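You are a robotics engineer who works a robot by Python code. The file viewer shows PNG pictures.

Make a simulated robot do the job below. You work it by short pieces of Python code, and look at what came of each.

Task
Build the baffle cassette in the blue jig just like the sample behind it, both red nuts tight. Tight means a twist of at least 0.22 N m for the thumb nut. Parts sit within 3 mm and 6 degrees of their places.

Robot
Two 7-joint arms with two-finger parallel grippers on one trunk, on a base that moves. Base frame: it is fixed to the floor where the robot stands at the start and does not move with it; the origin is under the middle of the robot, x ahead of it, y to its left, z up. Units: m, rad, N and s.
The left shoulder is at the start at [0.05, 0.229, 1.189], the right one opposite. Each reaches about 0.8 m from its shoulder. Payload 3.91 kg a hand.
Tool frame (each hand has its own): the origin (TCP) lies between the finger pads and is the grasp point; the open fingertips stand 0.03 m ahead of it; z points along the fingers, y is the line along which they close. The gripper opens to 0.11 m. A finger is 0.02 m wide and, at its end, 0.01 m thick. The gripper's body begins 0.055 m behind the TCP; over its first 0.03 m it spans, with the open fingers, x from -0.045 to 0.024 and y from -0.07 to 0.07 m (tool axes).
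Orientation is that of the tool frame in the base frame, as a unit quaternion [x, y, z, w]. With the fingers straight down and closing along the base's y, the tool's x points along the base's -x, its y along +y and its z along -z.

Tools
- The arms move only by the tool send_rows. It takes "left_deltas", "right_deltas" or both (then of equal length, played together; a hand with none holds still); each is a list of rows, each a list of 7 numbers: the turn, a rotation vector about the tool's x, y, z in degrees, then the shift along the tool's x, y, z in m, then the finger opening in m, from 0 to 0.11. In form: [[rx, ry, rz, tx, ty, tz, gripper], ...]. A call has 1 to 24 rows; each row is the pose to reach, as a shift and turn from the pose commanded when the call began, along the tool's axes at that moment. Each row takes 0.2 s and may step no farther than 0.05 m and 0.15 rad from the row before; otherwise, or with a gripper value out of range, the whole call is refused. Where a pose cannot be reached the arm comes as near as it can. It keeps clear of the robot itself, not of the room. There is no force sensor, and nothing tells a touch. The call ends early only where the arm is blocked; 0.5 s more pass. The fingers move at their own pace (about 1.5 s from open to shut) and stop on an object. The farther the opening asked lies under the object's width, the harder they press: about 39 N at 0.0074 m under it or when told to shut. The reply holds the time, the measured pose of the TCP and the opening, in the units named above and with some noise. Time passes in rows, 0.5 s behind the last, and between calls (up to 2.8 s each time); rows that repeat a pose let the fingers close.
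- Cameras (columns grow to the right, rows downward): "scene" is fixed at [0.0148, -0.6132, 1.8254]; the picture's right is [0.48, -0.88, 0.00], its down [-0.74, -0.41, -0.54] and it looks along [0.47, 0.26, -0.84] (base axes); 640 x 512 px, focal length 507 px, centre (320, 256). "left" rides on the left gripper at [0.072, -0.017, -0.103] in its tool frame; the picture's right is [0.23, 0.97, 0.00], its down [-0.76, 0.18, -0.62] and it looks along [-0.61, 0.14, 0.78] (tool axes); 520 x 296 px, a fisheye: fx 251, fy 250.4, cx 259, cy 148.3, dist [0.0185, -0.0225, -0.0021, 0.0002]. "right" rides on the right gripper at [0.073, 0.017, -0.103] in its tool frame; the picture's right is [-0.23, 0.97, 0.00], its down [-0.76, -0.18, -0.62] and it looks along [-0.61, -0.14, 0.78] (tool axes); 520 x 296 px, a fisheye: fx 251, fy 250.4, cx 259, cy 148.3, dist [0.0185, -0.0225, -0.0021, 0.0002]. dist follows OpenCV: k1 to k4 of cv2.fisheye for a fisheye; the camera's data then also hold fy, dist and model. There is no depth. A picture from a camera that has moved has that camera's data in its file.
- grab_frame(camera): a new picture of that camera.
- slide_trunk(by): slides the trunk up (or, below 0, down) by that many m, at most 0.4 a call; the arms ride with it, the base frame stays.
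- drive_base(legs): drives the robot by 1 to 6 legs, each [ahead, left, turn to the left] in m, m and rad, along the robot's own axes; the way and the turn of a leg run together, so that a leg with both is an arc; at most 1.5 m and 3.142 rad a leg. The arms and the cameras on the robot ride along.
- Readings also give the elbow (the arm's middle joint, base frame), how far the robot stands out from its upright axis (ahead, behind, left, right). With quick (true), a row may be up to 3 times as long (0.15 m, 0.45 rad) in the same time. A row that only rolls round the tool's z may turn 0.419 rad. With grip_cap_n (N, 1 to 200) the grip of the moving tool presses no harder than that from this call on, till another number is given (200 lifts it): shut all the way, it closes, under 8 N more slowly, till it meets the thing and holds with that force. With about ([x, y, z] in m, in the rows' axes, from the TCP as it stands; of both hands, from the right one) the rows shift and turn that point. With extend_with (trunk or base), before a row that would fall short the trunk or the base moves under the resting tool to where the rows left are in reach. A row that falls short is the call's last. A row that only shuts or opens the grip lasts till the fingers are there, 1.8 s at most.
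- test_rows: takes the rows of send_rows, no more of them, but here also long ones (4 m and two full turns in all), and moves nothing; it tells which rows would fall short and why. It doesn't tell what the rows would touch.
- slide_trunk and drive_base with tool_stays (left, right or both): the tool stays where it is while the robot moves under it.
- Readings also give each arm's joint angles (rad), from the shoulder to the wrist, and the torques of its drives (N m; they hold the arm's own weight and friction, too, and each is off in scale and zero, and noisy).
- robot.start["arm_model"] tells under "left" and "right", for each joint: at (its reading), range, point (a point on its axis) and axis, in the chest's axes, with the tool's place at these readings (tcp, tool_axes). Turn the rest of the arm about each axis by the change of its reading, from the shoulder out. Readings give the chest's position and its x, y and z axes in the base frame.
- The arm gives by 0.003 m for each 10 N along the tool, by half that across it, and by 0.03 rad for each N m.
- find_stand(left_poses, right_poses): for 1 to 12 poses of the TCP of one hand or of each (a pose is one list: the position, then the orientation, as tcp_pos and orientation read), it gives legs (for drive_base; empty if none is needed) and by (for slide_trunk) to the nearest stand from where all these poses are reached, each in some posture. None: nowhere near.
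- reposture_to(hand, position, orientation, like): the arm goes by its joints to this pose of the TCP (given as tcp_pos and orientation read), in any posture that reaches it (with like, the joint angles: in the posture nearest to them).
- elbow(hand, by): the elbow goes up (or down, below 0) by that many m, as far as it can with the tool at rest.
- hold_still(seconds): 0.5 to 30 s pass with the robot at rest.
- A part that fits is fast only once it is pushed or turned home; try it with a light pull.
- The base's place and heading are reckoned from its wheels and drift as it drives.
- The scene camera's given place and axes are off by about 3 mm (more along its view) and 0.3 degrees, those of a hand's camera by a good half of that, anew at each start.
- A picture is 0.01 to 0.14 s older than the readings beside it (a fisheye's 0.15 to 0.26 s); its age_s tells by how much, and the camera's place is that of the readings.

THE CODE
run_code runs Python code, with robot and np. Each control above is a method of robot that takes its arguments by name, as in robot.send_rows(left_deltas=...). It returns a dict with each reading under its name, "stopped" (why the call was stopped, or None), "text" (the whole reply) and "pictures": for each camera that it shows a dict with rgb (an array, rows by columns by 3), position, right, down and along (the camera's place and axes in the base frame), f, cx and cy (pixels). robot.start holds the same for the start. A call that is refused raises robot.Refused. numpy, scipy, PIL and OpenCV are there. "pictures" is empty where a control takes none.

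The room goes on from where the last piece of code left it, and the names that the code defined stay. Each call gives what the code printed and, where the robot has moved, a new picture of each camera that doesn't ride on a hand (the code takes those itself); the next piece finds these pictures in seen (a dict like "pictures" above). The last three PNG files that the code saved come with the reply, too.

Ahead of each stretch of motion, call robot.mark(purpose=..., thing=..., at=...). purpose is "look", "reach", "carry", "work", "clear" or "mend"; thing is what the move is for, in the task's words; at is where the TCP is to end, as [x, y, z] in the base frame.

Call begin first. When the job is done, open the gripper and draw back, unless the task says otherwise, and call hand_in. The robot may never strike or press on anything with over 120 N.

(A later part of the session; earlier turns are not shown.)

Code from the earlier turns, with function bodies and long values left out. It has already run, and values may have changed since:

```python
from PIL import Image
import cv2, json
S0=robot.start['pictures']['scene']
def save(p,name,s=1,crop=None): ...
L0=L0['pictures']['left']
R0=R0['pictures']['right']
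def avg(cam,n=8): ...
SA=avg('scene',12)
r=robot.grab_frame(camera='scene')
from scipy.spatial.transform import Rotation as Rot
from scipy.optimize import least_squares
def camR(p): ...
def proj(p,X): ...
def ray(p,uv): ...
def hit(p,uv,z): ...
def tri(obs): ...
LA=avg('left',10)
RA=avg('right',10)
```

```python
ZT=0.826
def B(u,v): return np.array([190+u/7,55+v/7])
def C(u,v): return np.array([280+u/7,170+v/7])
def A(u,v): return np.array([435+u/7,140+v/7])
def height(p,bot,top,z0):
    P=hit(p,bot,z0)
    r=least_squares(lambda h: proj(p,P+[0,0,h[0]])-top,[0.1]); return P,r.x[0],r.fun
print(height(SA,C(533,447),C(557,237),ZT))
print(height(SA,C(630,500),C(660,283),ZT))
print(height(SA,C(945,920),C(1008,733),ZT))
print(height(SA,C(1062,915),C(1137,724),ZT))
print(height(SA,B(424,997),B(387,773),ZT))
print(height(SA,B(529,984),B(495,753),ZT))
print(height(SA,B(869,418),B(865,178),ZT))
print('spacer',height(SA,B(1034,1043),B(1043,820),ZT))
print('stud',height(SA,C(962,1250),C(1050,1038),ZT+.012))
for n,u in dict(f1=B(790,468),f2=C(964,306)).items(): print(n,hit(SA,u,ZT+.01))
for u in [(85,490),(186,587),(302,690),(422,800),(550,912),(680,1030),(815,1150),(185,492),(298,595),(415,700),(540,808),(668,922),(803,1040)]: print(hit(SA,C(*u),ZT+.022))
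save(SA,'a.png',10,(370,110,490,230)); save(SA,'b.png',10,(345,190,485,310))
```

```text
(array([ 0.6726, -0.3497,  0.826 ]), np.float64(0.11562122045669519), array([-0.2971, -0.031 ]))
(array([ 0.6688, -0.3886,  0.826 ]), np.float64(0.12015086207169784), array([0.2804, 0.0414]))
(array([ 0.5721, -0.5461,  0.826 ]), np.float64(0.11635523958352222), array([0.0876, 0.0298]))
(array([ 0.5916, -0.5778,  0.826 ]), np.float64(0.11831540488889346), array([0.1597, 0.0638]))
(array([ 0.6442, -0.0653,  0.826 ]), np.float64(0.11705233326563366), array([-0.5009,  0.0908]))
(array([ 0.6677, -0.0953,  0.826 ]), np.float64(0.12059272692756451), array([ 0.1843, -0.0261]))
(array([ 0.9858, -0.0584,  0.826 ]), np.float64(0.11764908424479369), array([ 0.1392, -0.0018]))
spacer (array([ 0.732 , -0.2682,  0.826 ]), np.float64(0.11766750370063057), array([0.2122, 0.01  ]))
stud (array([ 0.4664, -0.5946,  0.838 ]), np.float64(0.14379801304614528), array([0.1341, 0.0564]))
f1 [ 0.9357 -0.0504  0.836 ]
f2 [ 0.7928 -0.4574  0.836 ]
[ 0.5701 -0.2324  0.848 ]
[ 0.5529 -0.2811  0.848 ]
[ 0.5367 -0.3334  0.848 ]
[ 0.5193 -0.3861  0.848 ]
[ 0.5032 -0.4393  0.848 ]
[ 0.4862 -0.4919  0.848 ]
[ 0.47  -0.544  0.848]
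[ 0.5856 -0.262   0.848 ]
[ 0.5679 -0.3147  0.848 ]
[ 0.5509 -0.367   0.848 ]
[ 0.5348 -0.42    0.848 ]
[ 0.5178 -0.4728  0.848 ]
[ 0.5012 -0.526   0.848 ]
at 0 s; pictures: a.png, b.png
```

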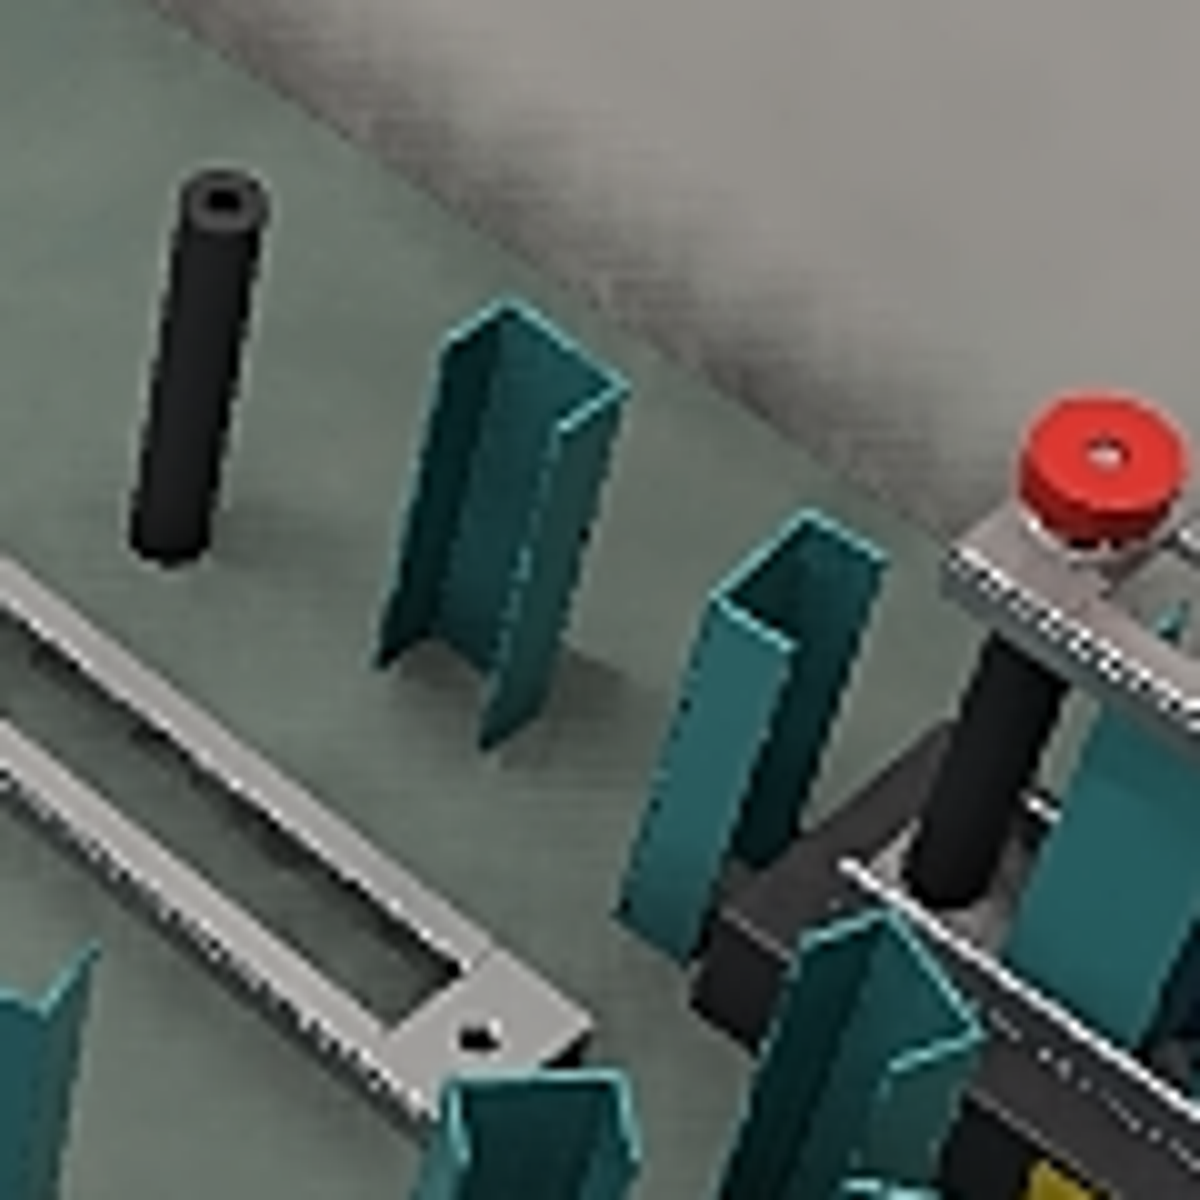

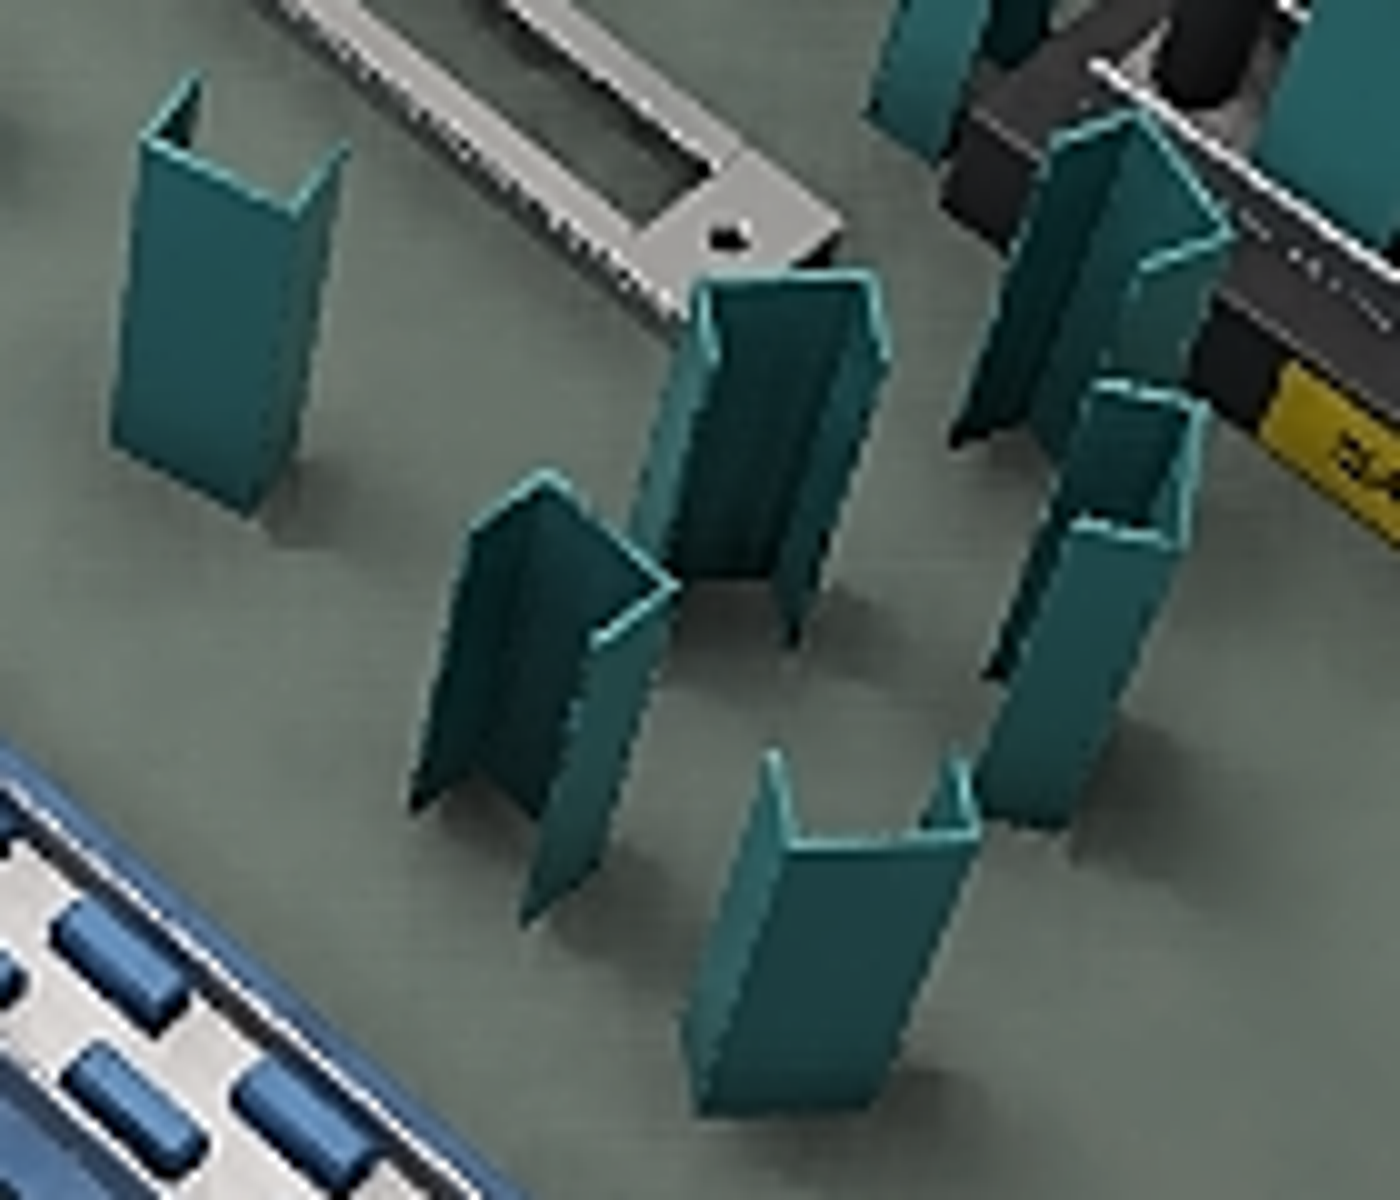

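```python
def D(u,v): return np.array([370+u/10,110+v/10])
def E(u,v): return np.array([345+u/10,190+v/10])
# tip, corner, corner, tip
tops={
'a':[B(197,886),B(250,905),B(310,825),B(249,807)],
'b':[B(375,727),B(387,771),B(494,752),B(487,708)],
'c':[B(340,530),B(371,486),B(457,516),B(427,558)],
'd':[B(677,680),B(729,702),B(792,637),B(738,611)],
'e':[B(841,116),B(892,106),B(918,166),B(864,178)],
'f':[E(194,72),E(146,138),E(294,211),E(343,146)],
'g':[E(470,528),E(546,472),E(674,585),E(592,645)],
'h':[E(713,364),E(697,283),E(868,276),E(885,358)],
'i':[E(771,750),E(790,845),E(973,836),E(958,757)],
'j':[E(1095,385),E(1202,402),E(1174,540),E(1070,524)],
'k':[E(1052,143),E(1138,113),E(1228,233),E(1140,270)],
'l':[D(440,350),D(510,299),D(625,385),D(556,433)],
'm':[D(792,646),D(715,598),D(806,514),D(885,560)]}
HB=0.12
def rot2(a): return np.array([[np.cos(a),-np.sin(a)],[np.sin(a),np.cos(a)]])
BF={}
for k,v in tops.items():
    P=hit(SA,np.array(v),ZT+HB)[:,:2]
    w=(P[2]-P[1]+P[3]-P[0])/2; d=(P[0]-P[1]+P[3]-P[2])/2
    n=np.array([-w[1],w[0]]); n*=np.sign(n@d)
    n=n/np.linalg.norm(w)*0.04**2+d*0.025; a=np.arctan2(n[1],n[0])
    BF[k]=np.r_[P.mean(0),a]
    print(k,P.mean(0),'open dir %.1f'%np.degrees(a),'W %.4f D %.4f'%(np.linalg.norm(w),np.linalg.norm(d)))
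print('sp1',hit(SA,B(1043,820),ZT+.12),'sp2',hit(SA,D(224,200),ZT+.12))
print('nut2',hit(SA,B(720,690),ZT+.016))
def ortho(p,z,c=(0.68,-0.4),ang=np.radians(-17.8),size=(1.1,0.7),res=0.0008):
    W=int(size[0]/res);H=int(size[1]/res)
    u,v=np.meshgrid((np.arange(W)+.5-W/2)*res,(np.arange(H)+.5-H/2)*res)
    ex=np.array([np.cos(ang),np.sin(ang)]);ey=np.array([-ex[1],ex[0]])
    XY=np.array(c)+(-v)[...,None]*ex+(-u)[...,None]*ey
    uv=proj(p,np.concatenate([XY,np.full(u.shape+(1,),z)],-1))-.5
    return cv2.remap(p['rgb'],uv[...,0].astype(np.float32),uv[...,1].astype(np.float32),cv2.INTER_CUBIC)
save(ortho(SA,ZT+.005),'a.png'); save(ortho(SA,ZT+.12),'b.png')
```

```text
a [ 0.5913 -0.0492] open dir 95.7 W 0.0374 D 0.0210
b [ 0.6635 -0.074 ] open dir 42.2 W 0.0371 D 0.0204
c [ 0.7435 -0.0065] open dir -175.3 W 0.0346 D 0.0231
d [ 0.7443 -0.1423] open dir 86.3 W 0.0373 D 0.0215
e [ 1.0042 -0.0536] open dir 134.5 W 0.0371 D 0.0210
f [ 0.6793 -0.371 ] open dir -4.0 W 0.0378 D 0.0217
g [ 0.6129 -0.4788] open dir 158.1 W 0.0373 D 0.0230
h [ 0.6922 -0.4955] open dir -148.4 W 0.0372 D 0.0218
i [ 0.5889 -0.5563] open dir 29.8 W 0.0375 D 0.0206
j [ 0.6927 -0.5736] open dir 103.4 W 0.0373 D 0.0221
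k [ 0.7621 -0.5486] open dir 142.2 W 0.0371 D 0.0224
l [ 0.899  -0.4074] open dir 160.3 W 0.0371 D 0.0246
m [ 0.8658 -0.4879] open dir -104.3 W 0.0363 D 0.0217
sp1 [ 0.7299 -0.2687  0.946 ] sp2 [ 0.9147 -0.3194  0.946 ]
nut2 [ 0.8133 -0.0905  0.842 ]
at 0 s; pictures: a.png, b.png
```

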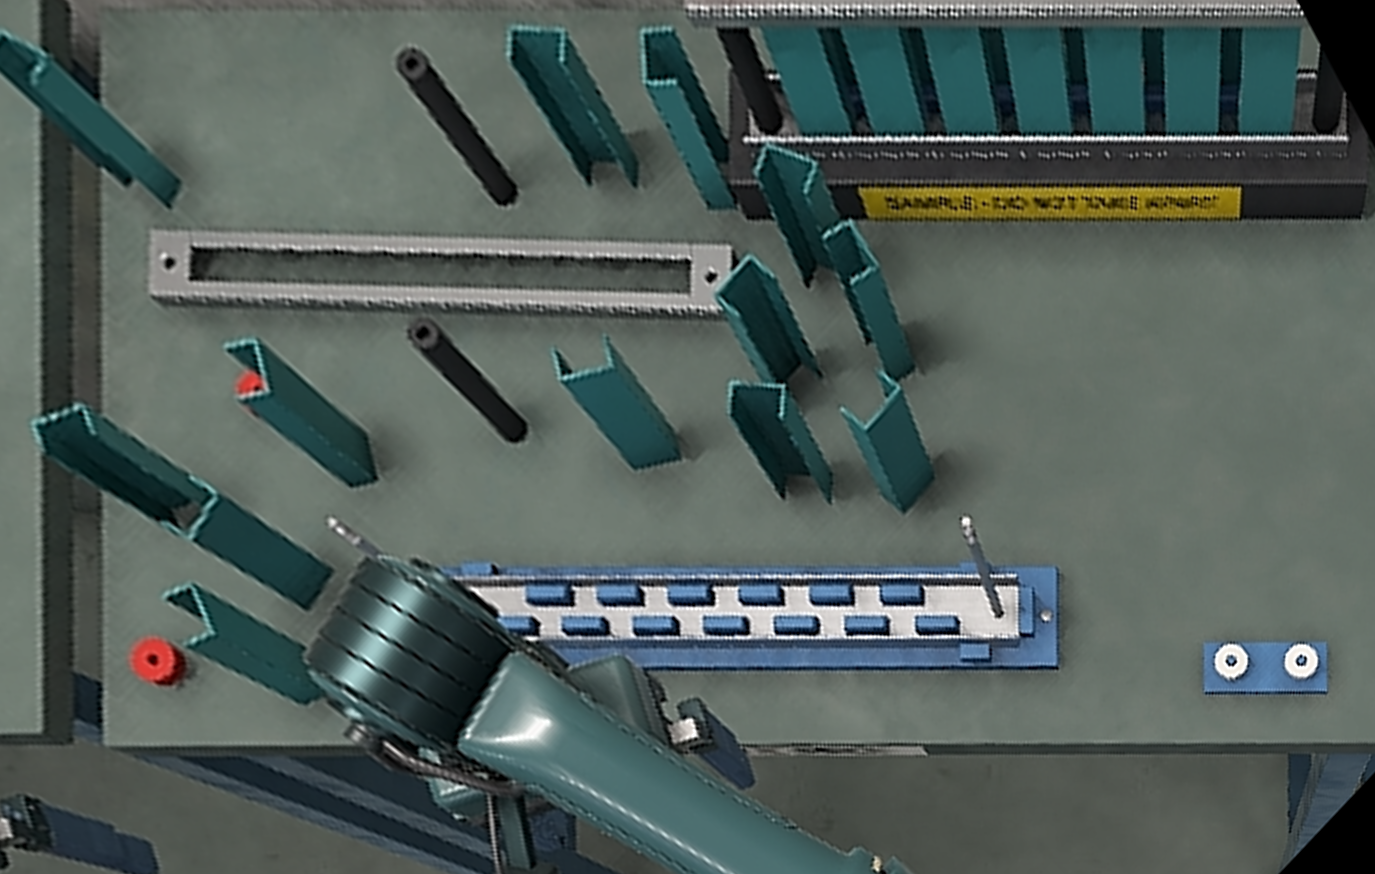

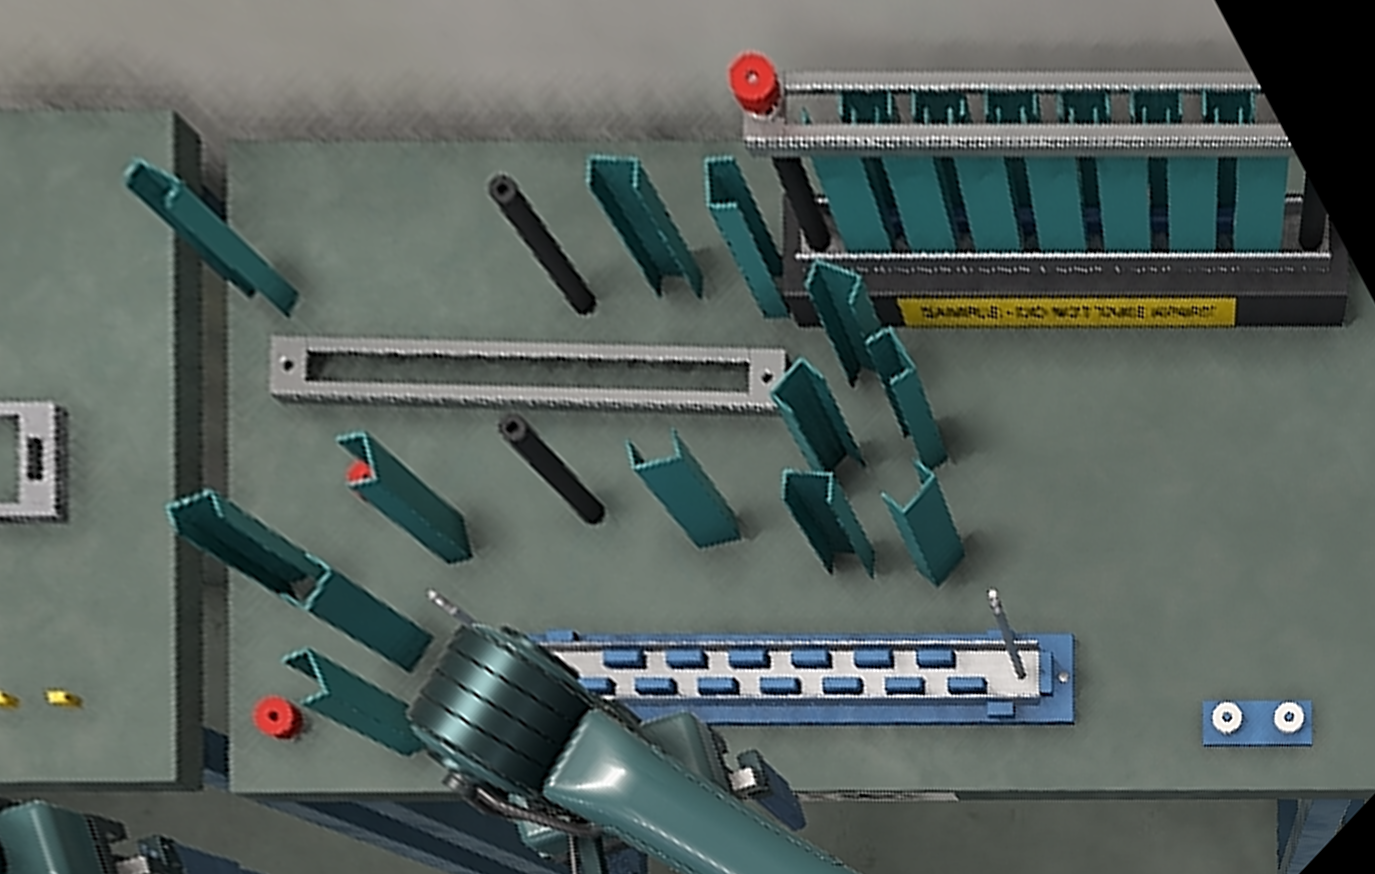

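```python
im=SA['rgb'].copy()
g=(255*(im/255.)**0.7).astype(np.uint8)
save(g,'a.png',4,(0,220,340,512))
g=(255*(RA['rgb']/255.)**0.7).astype(np.uint8); save(g,'r.png',3)
# label on the table's edge
an=np.radians(-17.8); nn=np.array([np.cos(an),np.sin(an),0]); tt=np.array([-nn[1],nn[0],0])
def plane_view(p,O,U,V,w,h,res):
    u,v=np.meshgrid(np.arange(int(w/res))*res-w/2,np.arange(int(h/res))*res-h/2)
    uv=proj(p,O+u[...,None]*U+v[...,None]*V)-.5
    return cv2.remap(p['rgb'],uv[...,0].astype(np.float32),uv[...,1].astype(np.float32),cv2.INTER_CUBIC)
save(plane_view(RA,nn*0.527+tt*-0.2+[0,0,0.81],-tt,np.array([0,0,-1.]),0.45,0.1,0.0004),'b.png')
for u in [(178,183),(531,512),(340,80)]: 
    P=hit(SA,u,ZT); print(P,P@nn,P@tt)
```

```text
[0.5939 0.1248 0.826 ] 0.5272888540545071 0.3003880274002986
[ 0.2844 -0.8909  0.826 ] 0.5431255708292033 -0.761356887880334
[ 1.1554 -0.0527  0.826 ] 1.1161762253388743 0.3030022771474059
at 0 s; pictures: a.png, r.png, b.png
```

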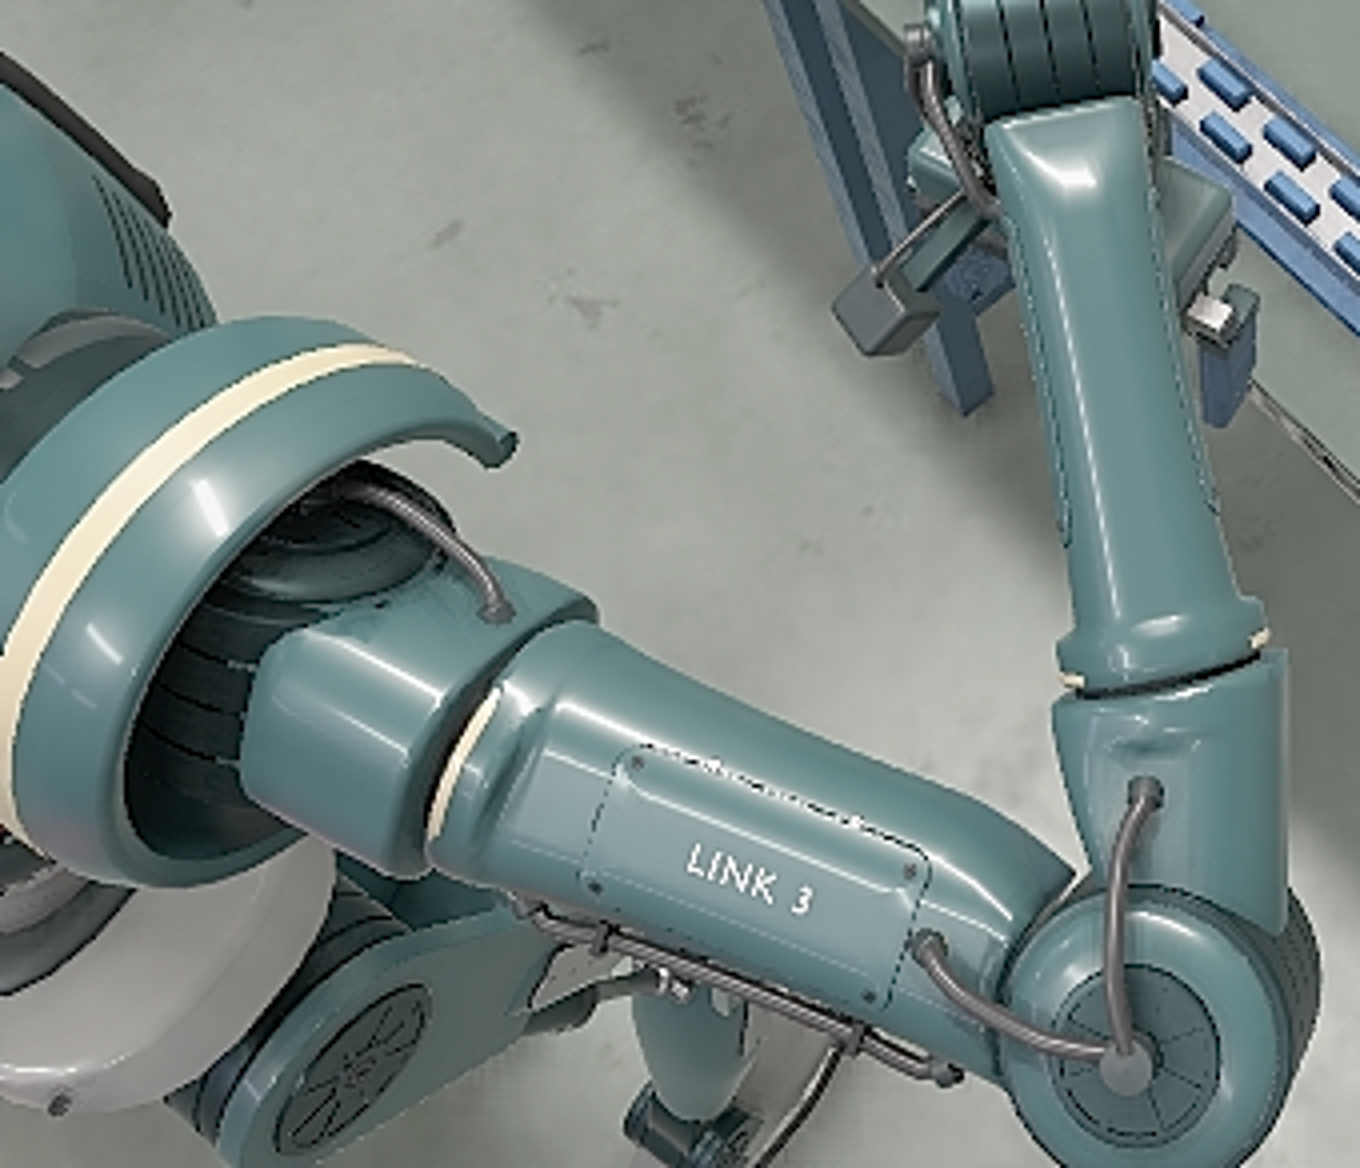

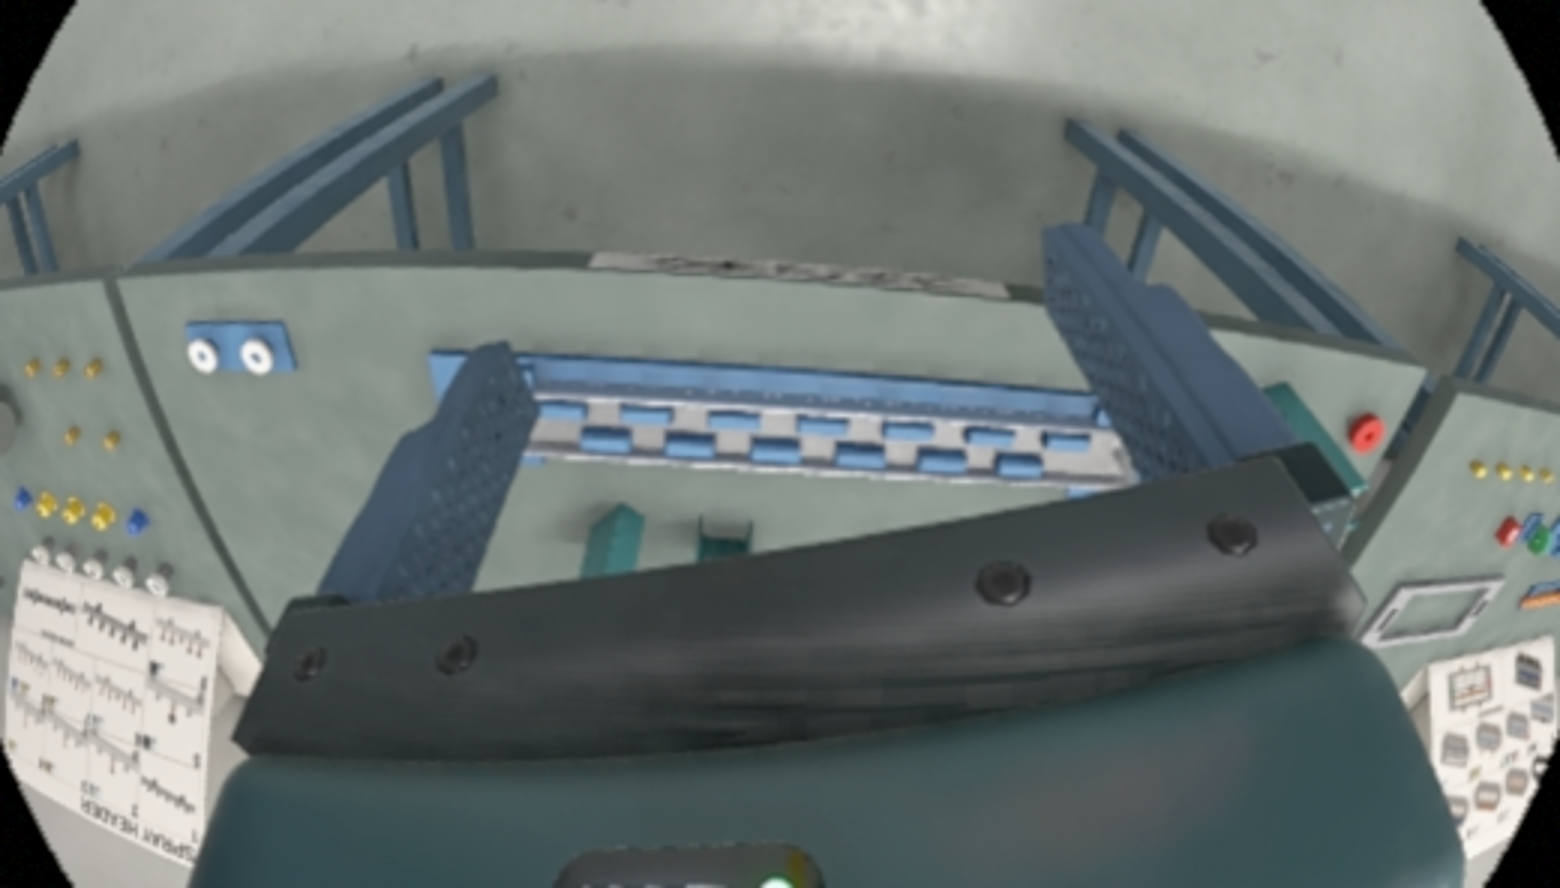

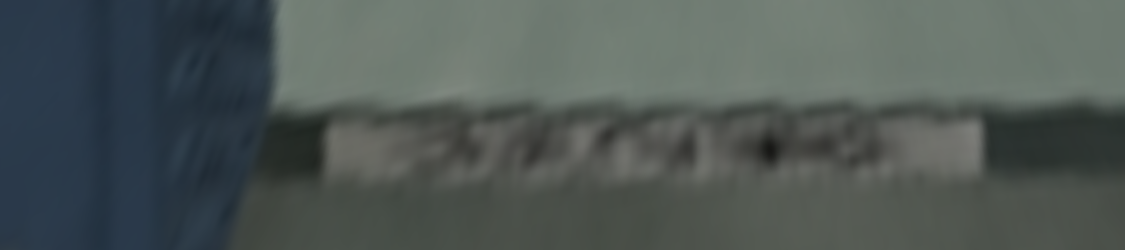

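```python
def hity(p,uv,y):
    d=ray(p,uv); t=(y-p['position'][1])/d[1]; return p['position']+d*t
for n,u in dict(hip=(353/4,220+1068/4),linkfar=(540/4,220+905/4),linkfar2=(530/4,220+1020/4),waist=(332/4,220+860/4),waistscrew=(60/4,220+1103/4),chest=(170/4,220+210/4),wheel=(660/4,220+1150/4),sh=(515/4,220+445/4)).items():
    print(n,[hity(SA,u,y) for y in (0.0,-0.06,-0.1,-0.15,-0.2)])
def quat_yaw(yaw): # tool down, tool -x points along yaw
    return (Rot.from_euler('z',yaw)*Rot.from_quat([0,1,0,0])).as_quat()
def pose(x,y,z,yaw): return [float(v) for v in [x,y,z,*quat_yaw(yaw)]]
Lp=[pose(1.004,-0.054,0.93,an-0.49),pose(1.004,-0.054,1.06,an-0.49),pose(0.915,-0.319,0.93,an),pose(.57,-.23,.94,an)]
Rp=[pose(0.899,-0.407,0.93,an),pose(0.866,-0.488,0.93,an-1.5),pose(0.866,-0.488,1.06,an-1.5),pose(.47,-.54,.94,an),pose(.35,-.81,.87,an)]
print(robot.find_stand(left_poses=Lp,right_poses=Rp)['text'])
print(robot.find_stand(right_poses=Rp)['text'])
print(robot.find_stand(left_poses=Lp)['text'])
```

```text
hip [array([-0.095 ,  0.    ,  0.4224]), array([-0.0842, -0.06  ,  0.5596]), array([-0.0771, -0.1   ,  0.6512]), array([-0.0681, -0.15  ,  0.7656]), array([-0.0592, -0.2   ,  0.88  ])]
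linkfar [array([0.0417, 0.    , 0.3268]), array([ 0.0391, -0.06  ,  0.4734]), array([ 0.0373, -0.1   ,  0.5712]), array([ 0.0351, -0.15  ,  0.6934]), array([ 0.0329, -0.2   ,  0.8156])]
linkfar2 [array([-0.0234,  0.    ,  0.2121]), array([-0.0197, -0.06  ,  0.3699]), array([-0.0172, -0.1   ,  0.4752]), array([-0.0141, -0.15  ,  0.6067]), array([-0.0109, -0.2   ,  0.7383])]
waist [array([-0.002 ,  0.    ,  0.6223]), array([-0.0004, -0.06  ,  0.7401]), array([ 0.0007, -0.1   ,  0.8185]), array([ 0.0021, -0.15  ,  0.9166]), array([ 0.0035, -0.2   ,  1.0147])]
waistscrew [array([-0.158 ,  0.    ,  0.6947]), array([-0.1411, -0.06  ,  0.8053]), array([-0.1298, -0.1   ,  0.8791]), array([-0.1157, -0.15  ,  0.9713]), array([-0.1016, -0.2   ,  1.0635])]
chest [array([0.1696, 0.    , 1.1001]), array([ 0.1544, -0.06  ,  1.1711]), array([ 0.1443, -0.1   ,  1.2184]), array([ 0.1317, -0.15  ,  1.2775]), array([ 0.1191, -0.2   ,  1.3367])]
wheel [array([-0.0637,  0.    , -0.2596]), array([-0.056 , -0.06  , -0.0556]), array([-0.0509, -0.1   ,  0.0804]), array([-0.0445, -0.15  ,  0.2505]), array([-0.0381, -0.2   ,  0.4205])]
sh [array([0.2231, 0.    , 0.7596]), array([ 0.2027, -0.06  ,  0.8639]), array([ 0.1891, -0.1   ,  0.9334]), array([ 0.1721, -0.15  ,  1.0203]), array([ 0.1551, -0.2   ,  1.1072])]
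legs: None
by: None
legs: [[0.3, -0.15, 0.0], [0.0, 0.0, 0.262]]
by: -0.2
legs: [[0.3, -0.075, 0.0], [0.0, 0.0, -1.047]]
by: 0.0
at 0 s; pictures: scene
```

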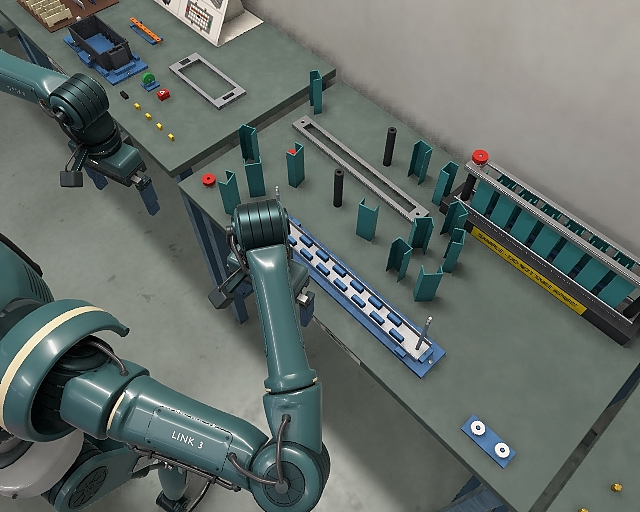

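```python
def draw(p,polys,s=4,crop=None,gamma=1.0,name=None,th=1):
    im=(255*(p['rgb']/255.)**gamma).astype(np.uint8)
    if crop is None: crop=(0,0,im.shape[1],im.shape[0])
    im=np.array(Image.fromarray(im).crop(crop).resize((int((crop[2]-crop[0])*s),int((crop[3]-crop[1])*s)),Image.BICUBIC))
    for P,col in polys:
        P=np.asarray(P,float)
        if P.ndim==1:
            uv=(proj(p,P)-crop[:2])*s-.5; cv2.drawMarker(im,tuple(np.round(uv).astype(int).tolist()),col,cv2.MARKER_CROSS,9,1); continue
        Q=np.concatenate([np.linspace(P[i],P[i+1],6) for i in range(len(P)-1)])
        uv=(proj(p,Q)-crop[:2])*s-.5
        cv2.polylines(im,[np.round(uv*16).astype(np.int32)],False,col,th,cv2.LINE_AA,4)
    if name: Image.fromarray(im).save(name)
    return im
def circ(c,r,n=40):
    a=np.linspace(0,2*np.pi,n+1); return np.array(c)+np.stack([r*np.cos(a),r*np.sin(a),0*a],1)
draw(SA,[(circ([0,0,0],.3),(255,0,0)),(circ([0,0,0.25],.3),(255,255,0)),(circ([0,0,0.81],.15),(0,0,255)),([0,0,0],(255,0,0))],5,(0,290,300,512),0.7,'a.png')
for n,p,u in [('legL',SA,(965/4,220+412/4)),('legL',RA,(1070/3,122/3)),('legR',RA,(495/3,80/3))]:
    P=hit(p,u,0); print(n,P,P@nn,P@tt)
```

```text
legL [0.6133 0.0718 0.    ] 0.5619503837595772 0.25582385580194744
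legL [0.611  0.0593 0.    ] 0.563572558915469 0.24324254496436062
legR [ 0.3224 -0.8575  0.    ] 0.5690770895137027 -0.7179498361112752
at 0 s; pictures: a.png
```

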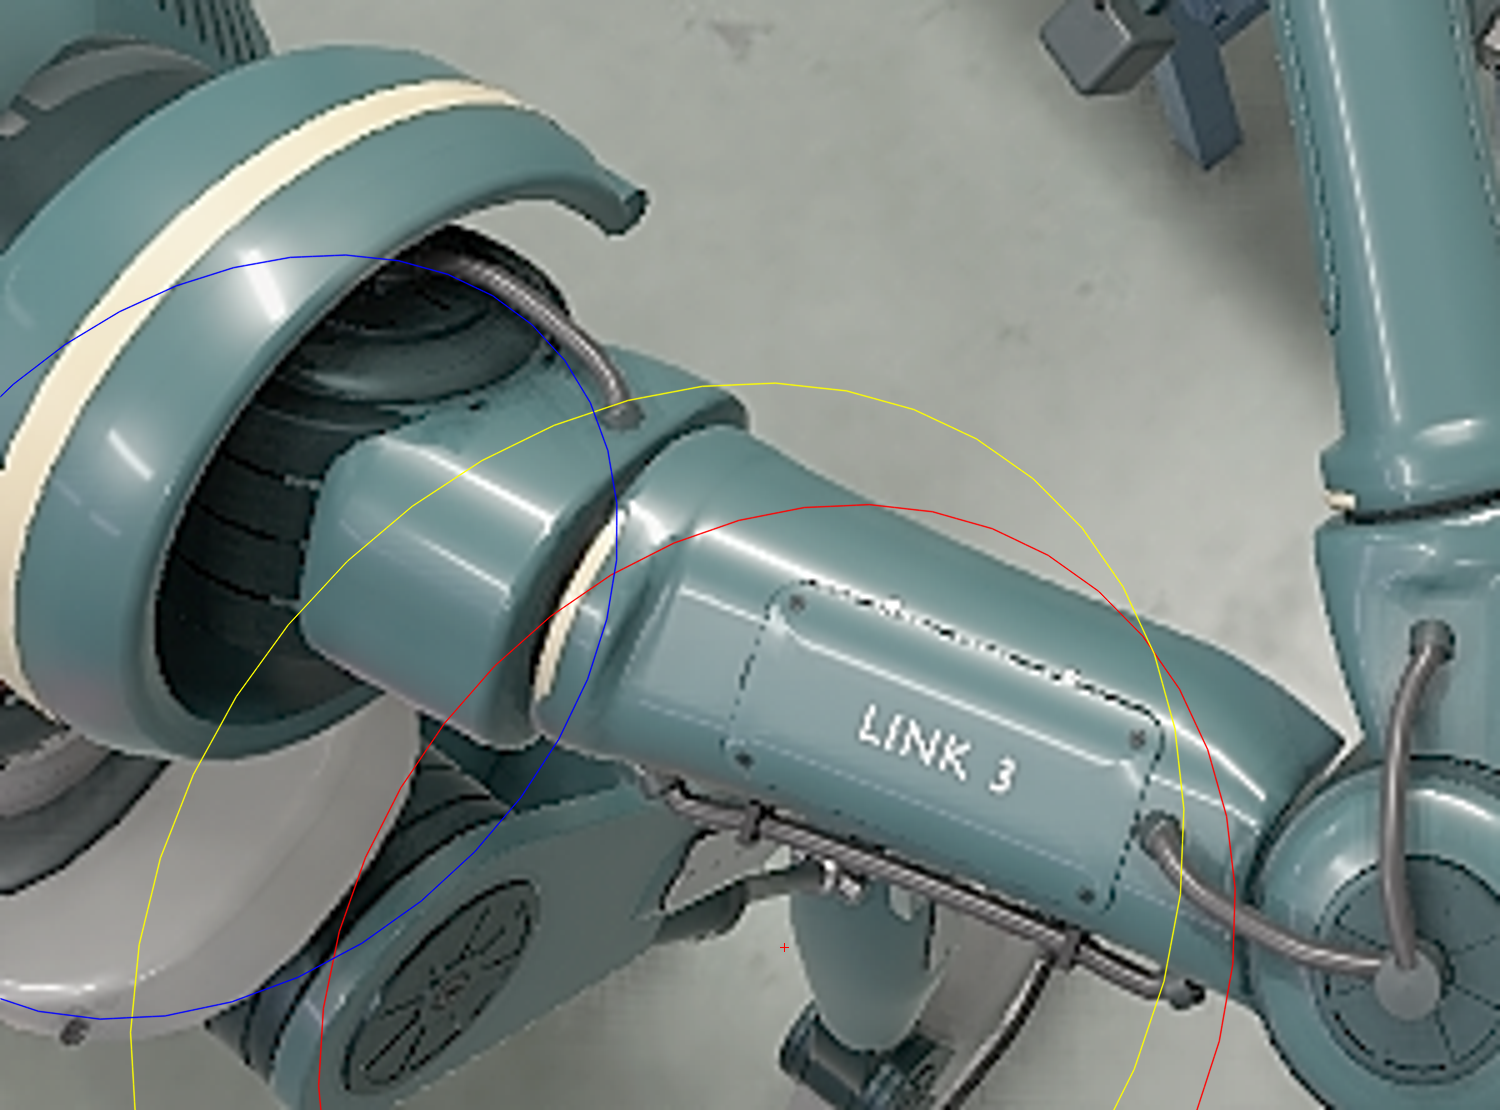

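```python
ps=[robot.grab_frame(camera='right')['pictures']['right'] for _ in range(6)]
for p in ps: print(p['position'],p['along'],p['right'],p['age_s'])
print(np.std(ps[0]['rgb'].astype(float)-ps[1]['rgb']))
def T_of(pos,q):
    T=np.eye(4);T[:3,:3]=Rot.from_quat(q).as_matrix();T[:3,3]=pos;return T
def Tdown(x,y,z,yaw): return T_of([x,y,z],quat_yaw(yaw))
def row_of(T0,T,g):
    Dl=np.linalg.inv(T0)@T
    return [float(v) for v in [*np.degrees(Rot.from_matrix(Dl[:3,:3]).as_rotvec()),*Dl[:3,3],g]]
st=robot.start
CMD={h:T_of(st[h+'_tcp_pos'],st[h+'_orientation']) for h in('left','right')}
for z in (0.83,0.95,1.08):
    rows=[row_of(CMD['left'],Tdown(x,0.0,z,0),0.06) for x in [0.35,0.3,0.27,0.24,0.21,0.18,0.15,0.12,0.09]]
    print(z,robot.test_rows(left_deltas=rows)['text'])
```

```text
[ 0.2319 -0.3552  1.225 ] [ 0.6065 -0.1428 -0.7822] [ 0.2279  0.9737 -0.0012] 0.169
[ 0.2319 -0.3552  1.225 ] [ 0.6065 -0.1428 -0.7822] [ 0.2279  0.9737 -0.0012] 0.169
[ 0.2319 -0.3552  1.225 ] [ 0.6065 -0.1428 -0.7822] [ 0.2279  0.9737 -0.0012] 0.169
[ 0.2319 -0.3552  1.225 ] [ 0.6065 -0.1428 -0.7822] [ 0.2279  0.9737 -0.0012] 0.169
[ 0.2319 -0.3552  1.225 ] [ 0.6065 -0.1428 -0.7822] [ 0.2279  0.9737 -0.0012] 0.169
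[ 0.2319 -0.3552  1.225 ] [ 0.6065 -0.1428 -0.7822] [ 0.2279  0.9737 -0.0012] 0.169
1.6467375146422252
0.83 left hand would fall short: row 6, 7, 8, 9 (row 6: the arm would meet the robot's body; short by 0.026 m and 0.0 rad; no clear posture reaches the last pose from here; it does with the base -0.141 m ahead and 0.141 to the left; with extend_with the robot looks for a place from which the rows are in reach)
0.95 left hand would fall short: row 5, 6, 7, 8, 9 (row 5: the arm would meet the robot's body; short by 0.02 m and 0.0 rad; no clear posture reaches the last pose from here; it does with the base -0.141 m ahead and 0.141 to the left; with extend_with the robot looks for a place from which the rows are in reach)
1.08 left hand would fall short: row 5, 6, 7, 8, 9 (row 5: the arm would meet the robot's body; short by 0.031 m and 0.0 rad; no clear posture reaches the last pose from here; it does with the base -0.2 m ahead and 0.0 to the left; with extend_with the robot looks for a place from which the rows are in reach)
at 0 s; pictures: scene
```

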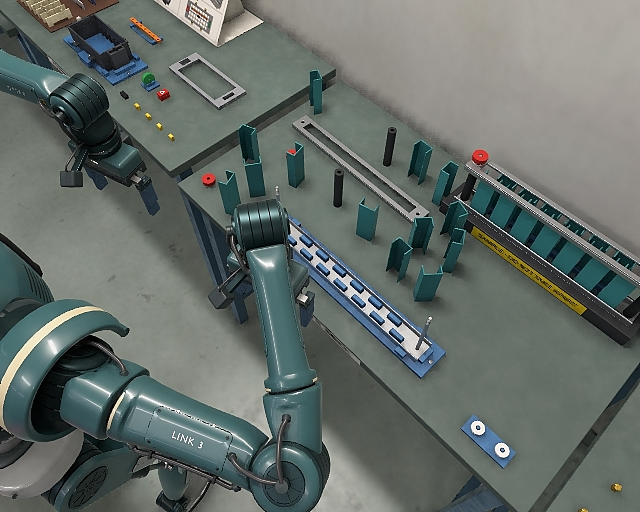

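```python
def T_cam(p):
    T=np.eye(4);T[:3,:3]=camR(p);T[:3,3]=p['position'];return T
MOUNT={'left':np.linalg.inv(CMD['left'])@T_cam(LA),'right':np.linalg.inv(CMD['right'])@T_cam(RA)}
print(MOUNT)
def with_T(p,T):
    q=dict(p);q['position']=T[:3,3].copy();q['right'],q['down'],q['along']=T[:3,0].copy(),T[:3,1].copy(),T[:3,2].copy();return q
out=[]
for p,h in((RA,'right'),(LA,'left')):
    q=with_T(p,MOUNT[h]); q['rgb']=(255*(p['rgb']/255.)**0.6).astype(np.uint8)
    im=plane_view(q,np.array([0.01,0,-0.01]),np.array([0,1.,0]),np.array([0,0,1.]),0.18,0.1,0.000125).copy()
    for y in np.arange(-0.085,0.09,0.01):
        u=int((y+0.09)/0.000125); im[:,u]=(255,255,0) if abs(abs(y)-0.055)>1e-4 else (255,0,0)
    for z in np.arange(-0.05,0.04,0.01):
        v=int((z+0.06)/0.000125); im[v,:]=(255,255,0) if abs(z)>1e-4 else (255,0,0)
    out.append(im)
save(out[0],'a.png');save(out[1],'b.png')
for z in (0.62,0.70):
    rows=[row_of(CMD['left'],Tdown(x,0.0,z,0),0.06) for x in [0.35,0.3,0.27,0.24,0.21,0.18,0.15,0.12,0.09]]
    print(z,robot.test_rows(left_deltas=rows)['text'])
```

```text
{'left': array([[ 0.2277, -0.7617, -0.6066,  0.0712],
       [ 0.9737,  0.1784,  0.1414, -0.0169],
       [ 0.0005, -0.6229,  0.7823, -0.103 ],
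       [ 0.    ,  0.    ,  0.    ,  1.    ]]), 'right': array([[-0.2279, -0.7617, -0.6065,  0.0726],
       [ 0.9737, -0.1776, -0.1429,  0.0178],
       [ 0.0011, -0.6231,  0.7822, -0.1024],
       [ 0.    ,  0.    ,  0.    ,  1.    ]])}
0.62 left hand would fall short: row 4, 5, 6, 7, 8, 9 (row 4: the arm would meet the robot's body; short by 0.022 m and 0.0 rad; no clear posture reaches the last pose from here; it does with the base -0.2 m ahead and 0.0 to the left; with extend_with the robot looks for a place from which the rows are in reach)
0.7 left hand would fall short: row 6, 7, 8, 9 (row 6: the arm would meet the robot's body; short by 0.026 m and 0.0 rad; no clear posture reaches the last pose from here; it does with the base -0.141 m ahead and 0.141 to the left; with extend_with the robot looks for a place from which the rows are in reach)
at 0 s; pictures: scene, a.png, b.png
```

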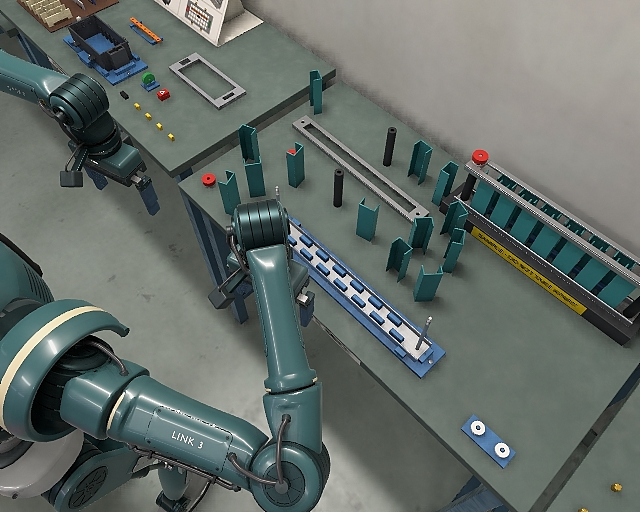

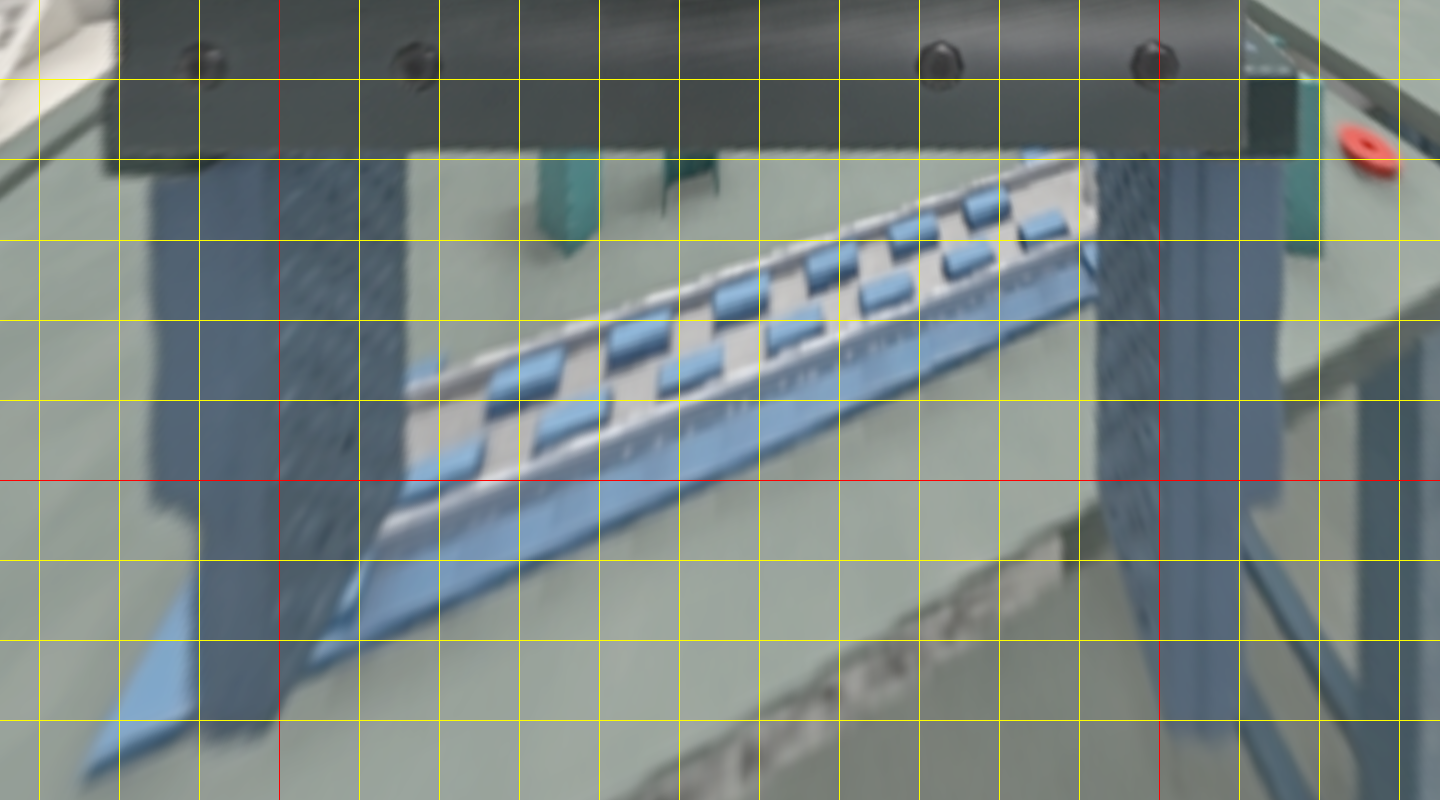

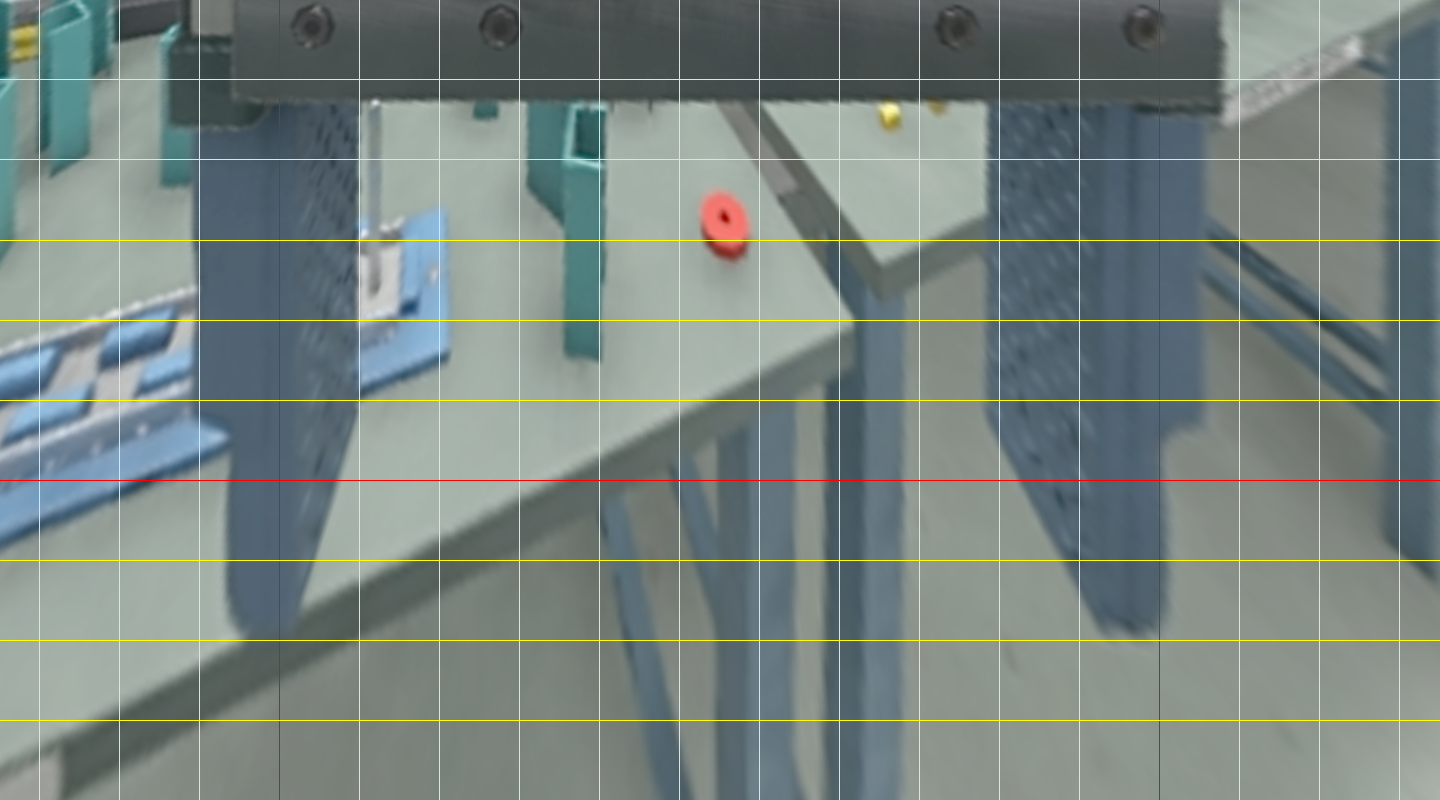

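```python
pol=[]
for z,col in((0.05,(255,0,0)),(0.3,(0,0,255))):
    for x in (0.1,0.2,0.3): pol.append(([[x,-0.3,z],[x,0.3,z]],col))
    for y in (-0.3,-0.2,0,0.2,0.3): pol.append(([[0,y,z],[0.3,y,z]],col))
draw(SA,pol,5,(0,260,300,512),0.7,'a.png')
def tf(P): P=np.asarray(P); return np.array([P[...,0]*nn[0]+P[...,1]*nn[1],P[...,0]*tt[0]+P[...,1]*tt[1]]).T
for k,v in BF.items(): print(k,tf(v[:2]),round(np.degrees(v[2]-an)%360))
try:
    print(robot.test_rows(right_deltas=[[0,0,20,0.02,0,0,0.11],[0,0,40,0.04,0,0,0.11]])['text'])
except robot.Refused as e: print('ref',e)
```

```text
a [0.578  0.1339] 114
b [0.6543 0.1324] 60
c [0.7099 0.2211] 203
d [0.7522 0.092 ] 104
e [0.9726 0.2559] 152
f [ 0.7602 -0.1456] 14
g [ 0.7299 -0.2686] 176
h [ 0.8105 -0.2601] 229
i [ 0.7307 -0.3497] 48
j [ 0.8349 -0.3344] 121
k [ 0.8933 -0.2894] 160
l [ 0.9805 -0.1131] 178
m [ 0.9735 -0.1999] 274
every row is in reach
at 0 s; pictures: scene, a.png
```

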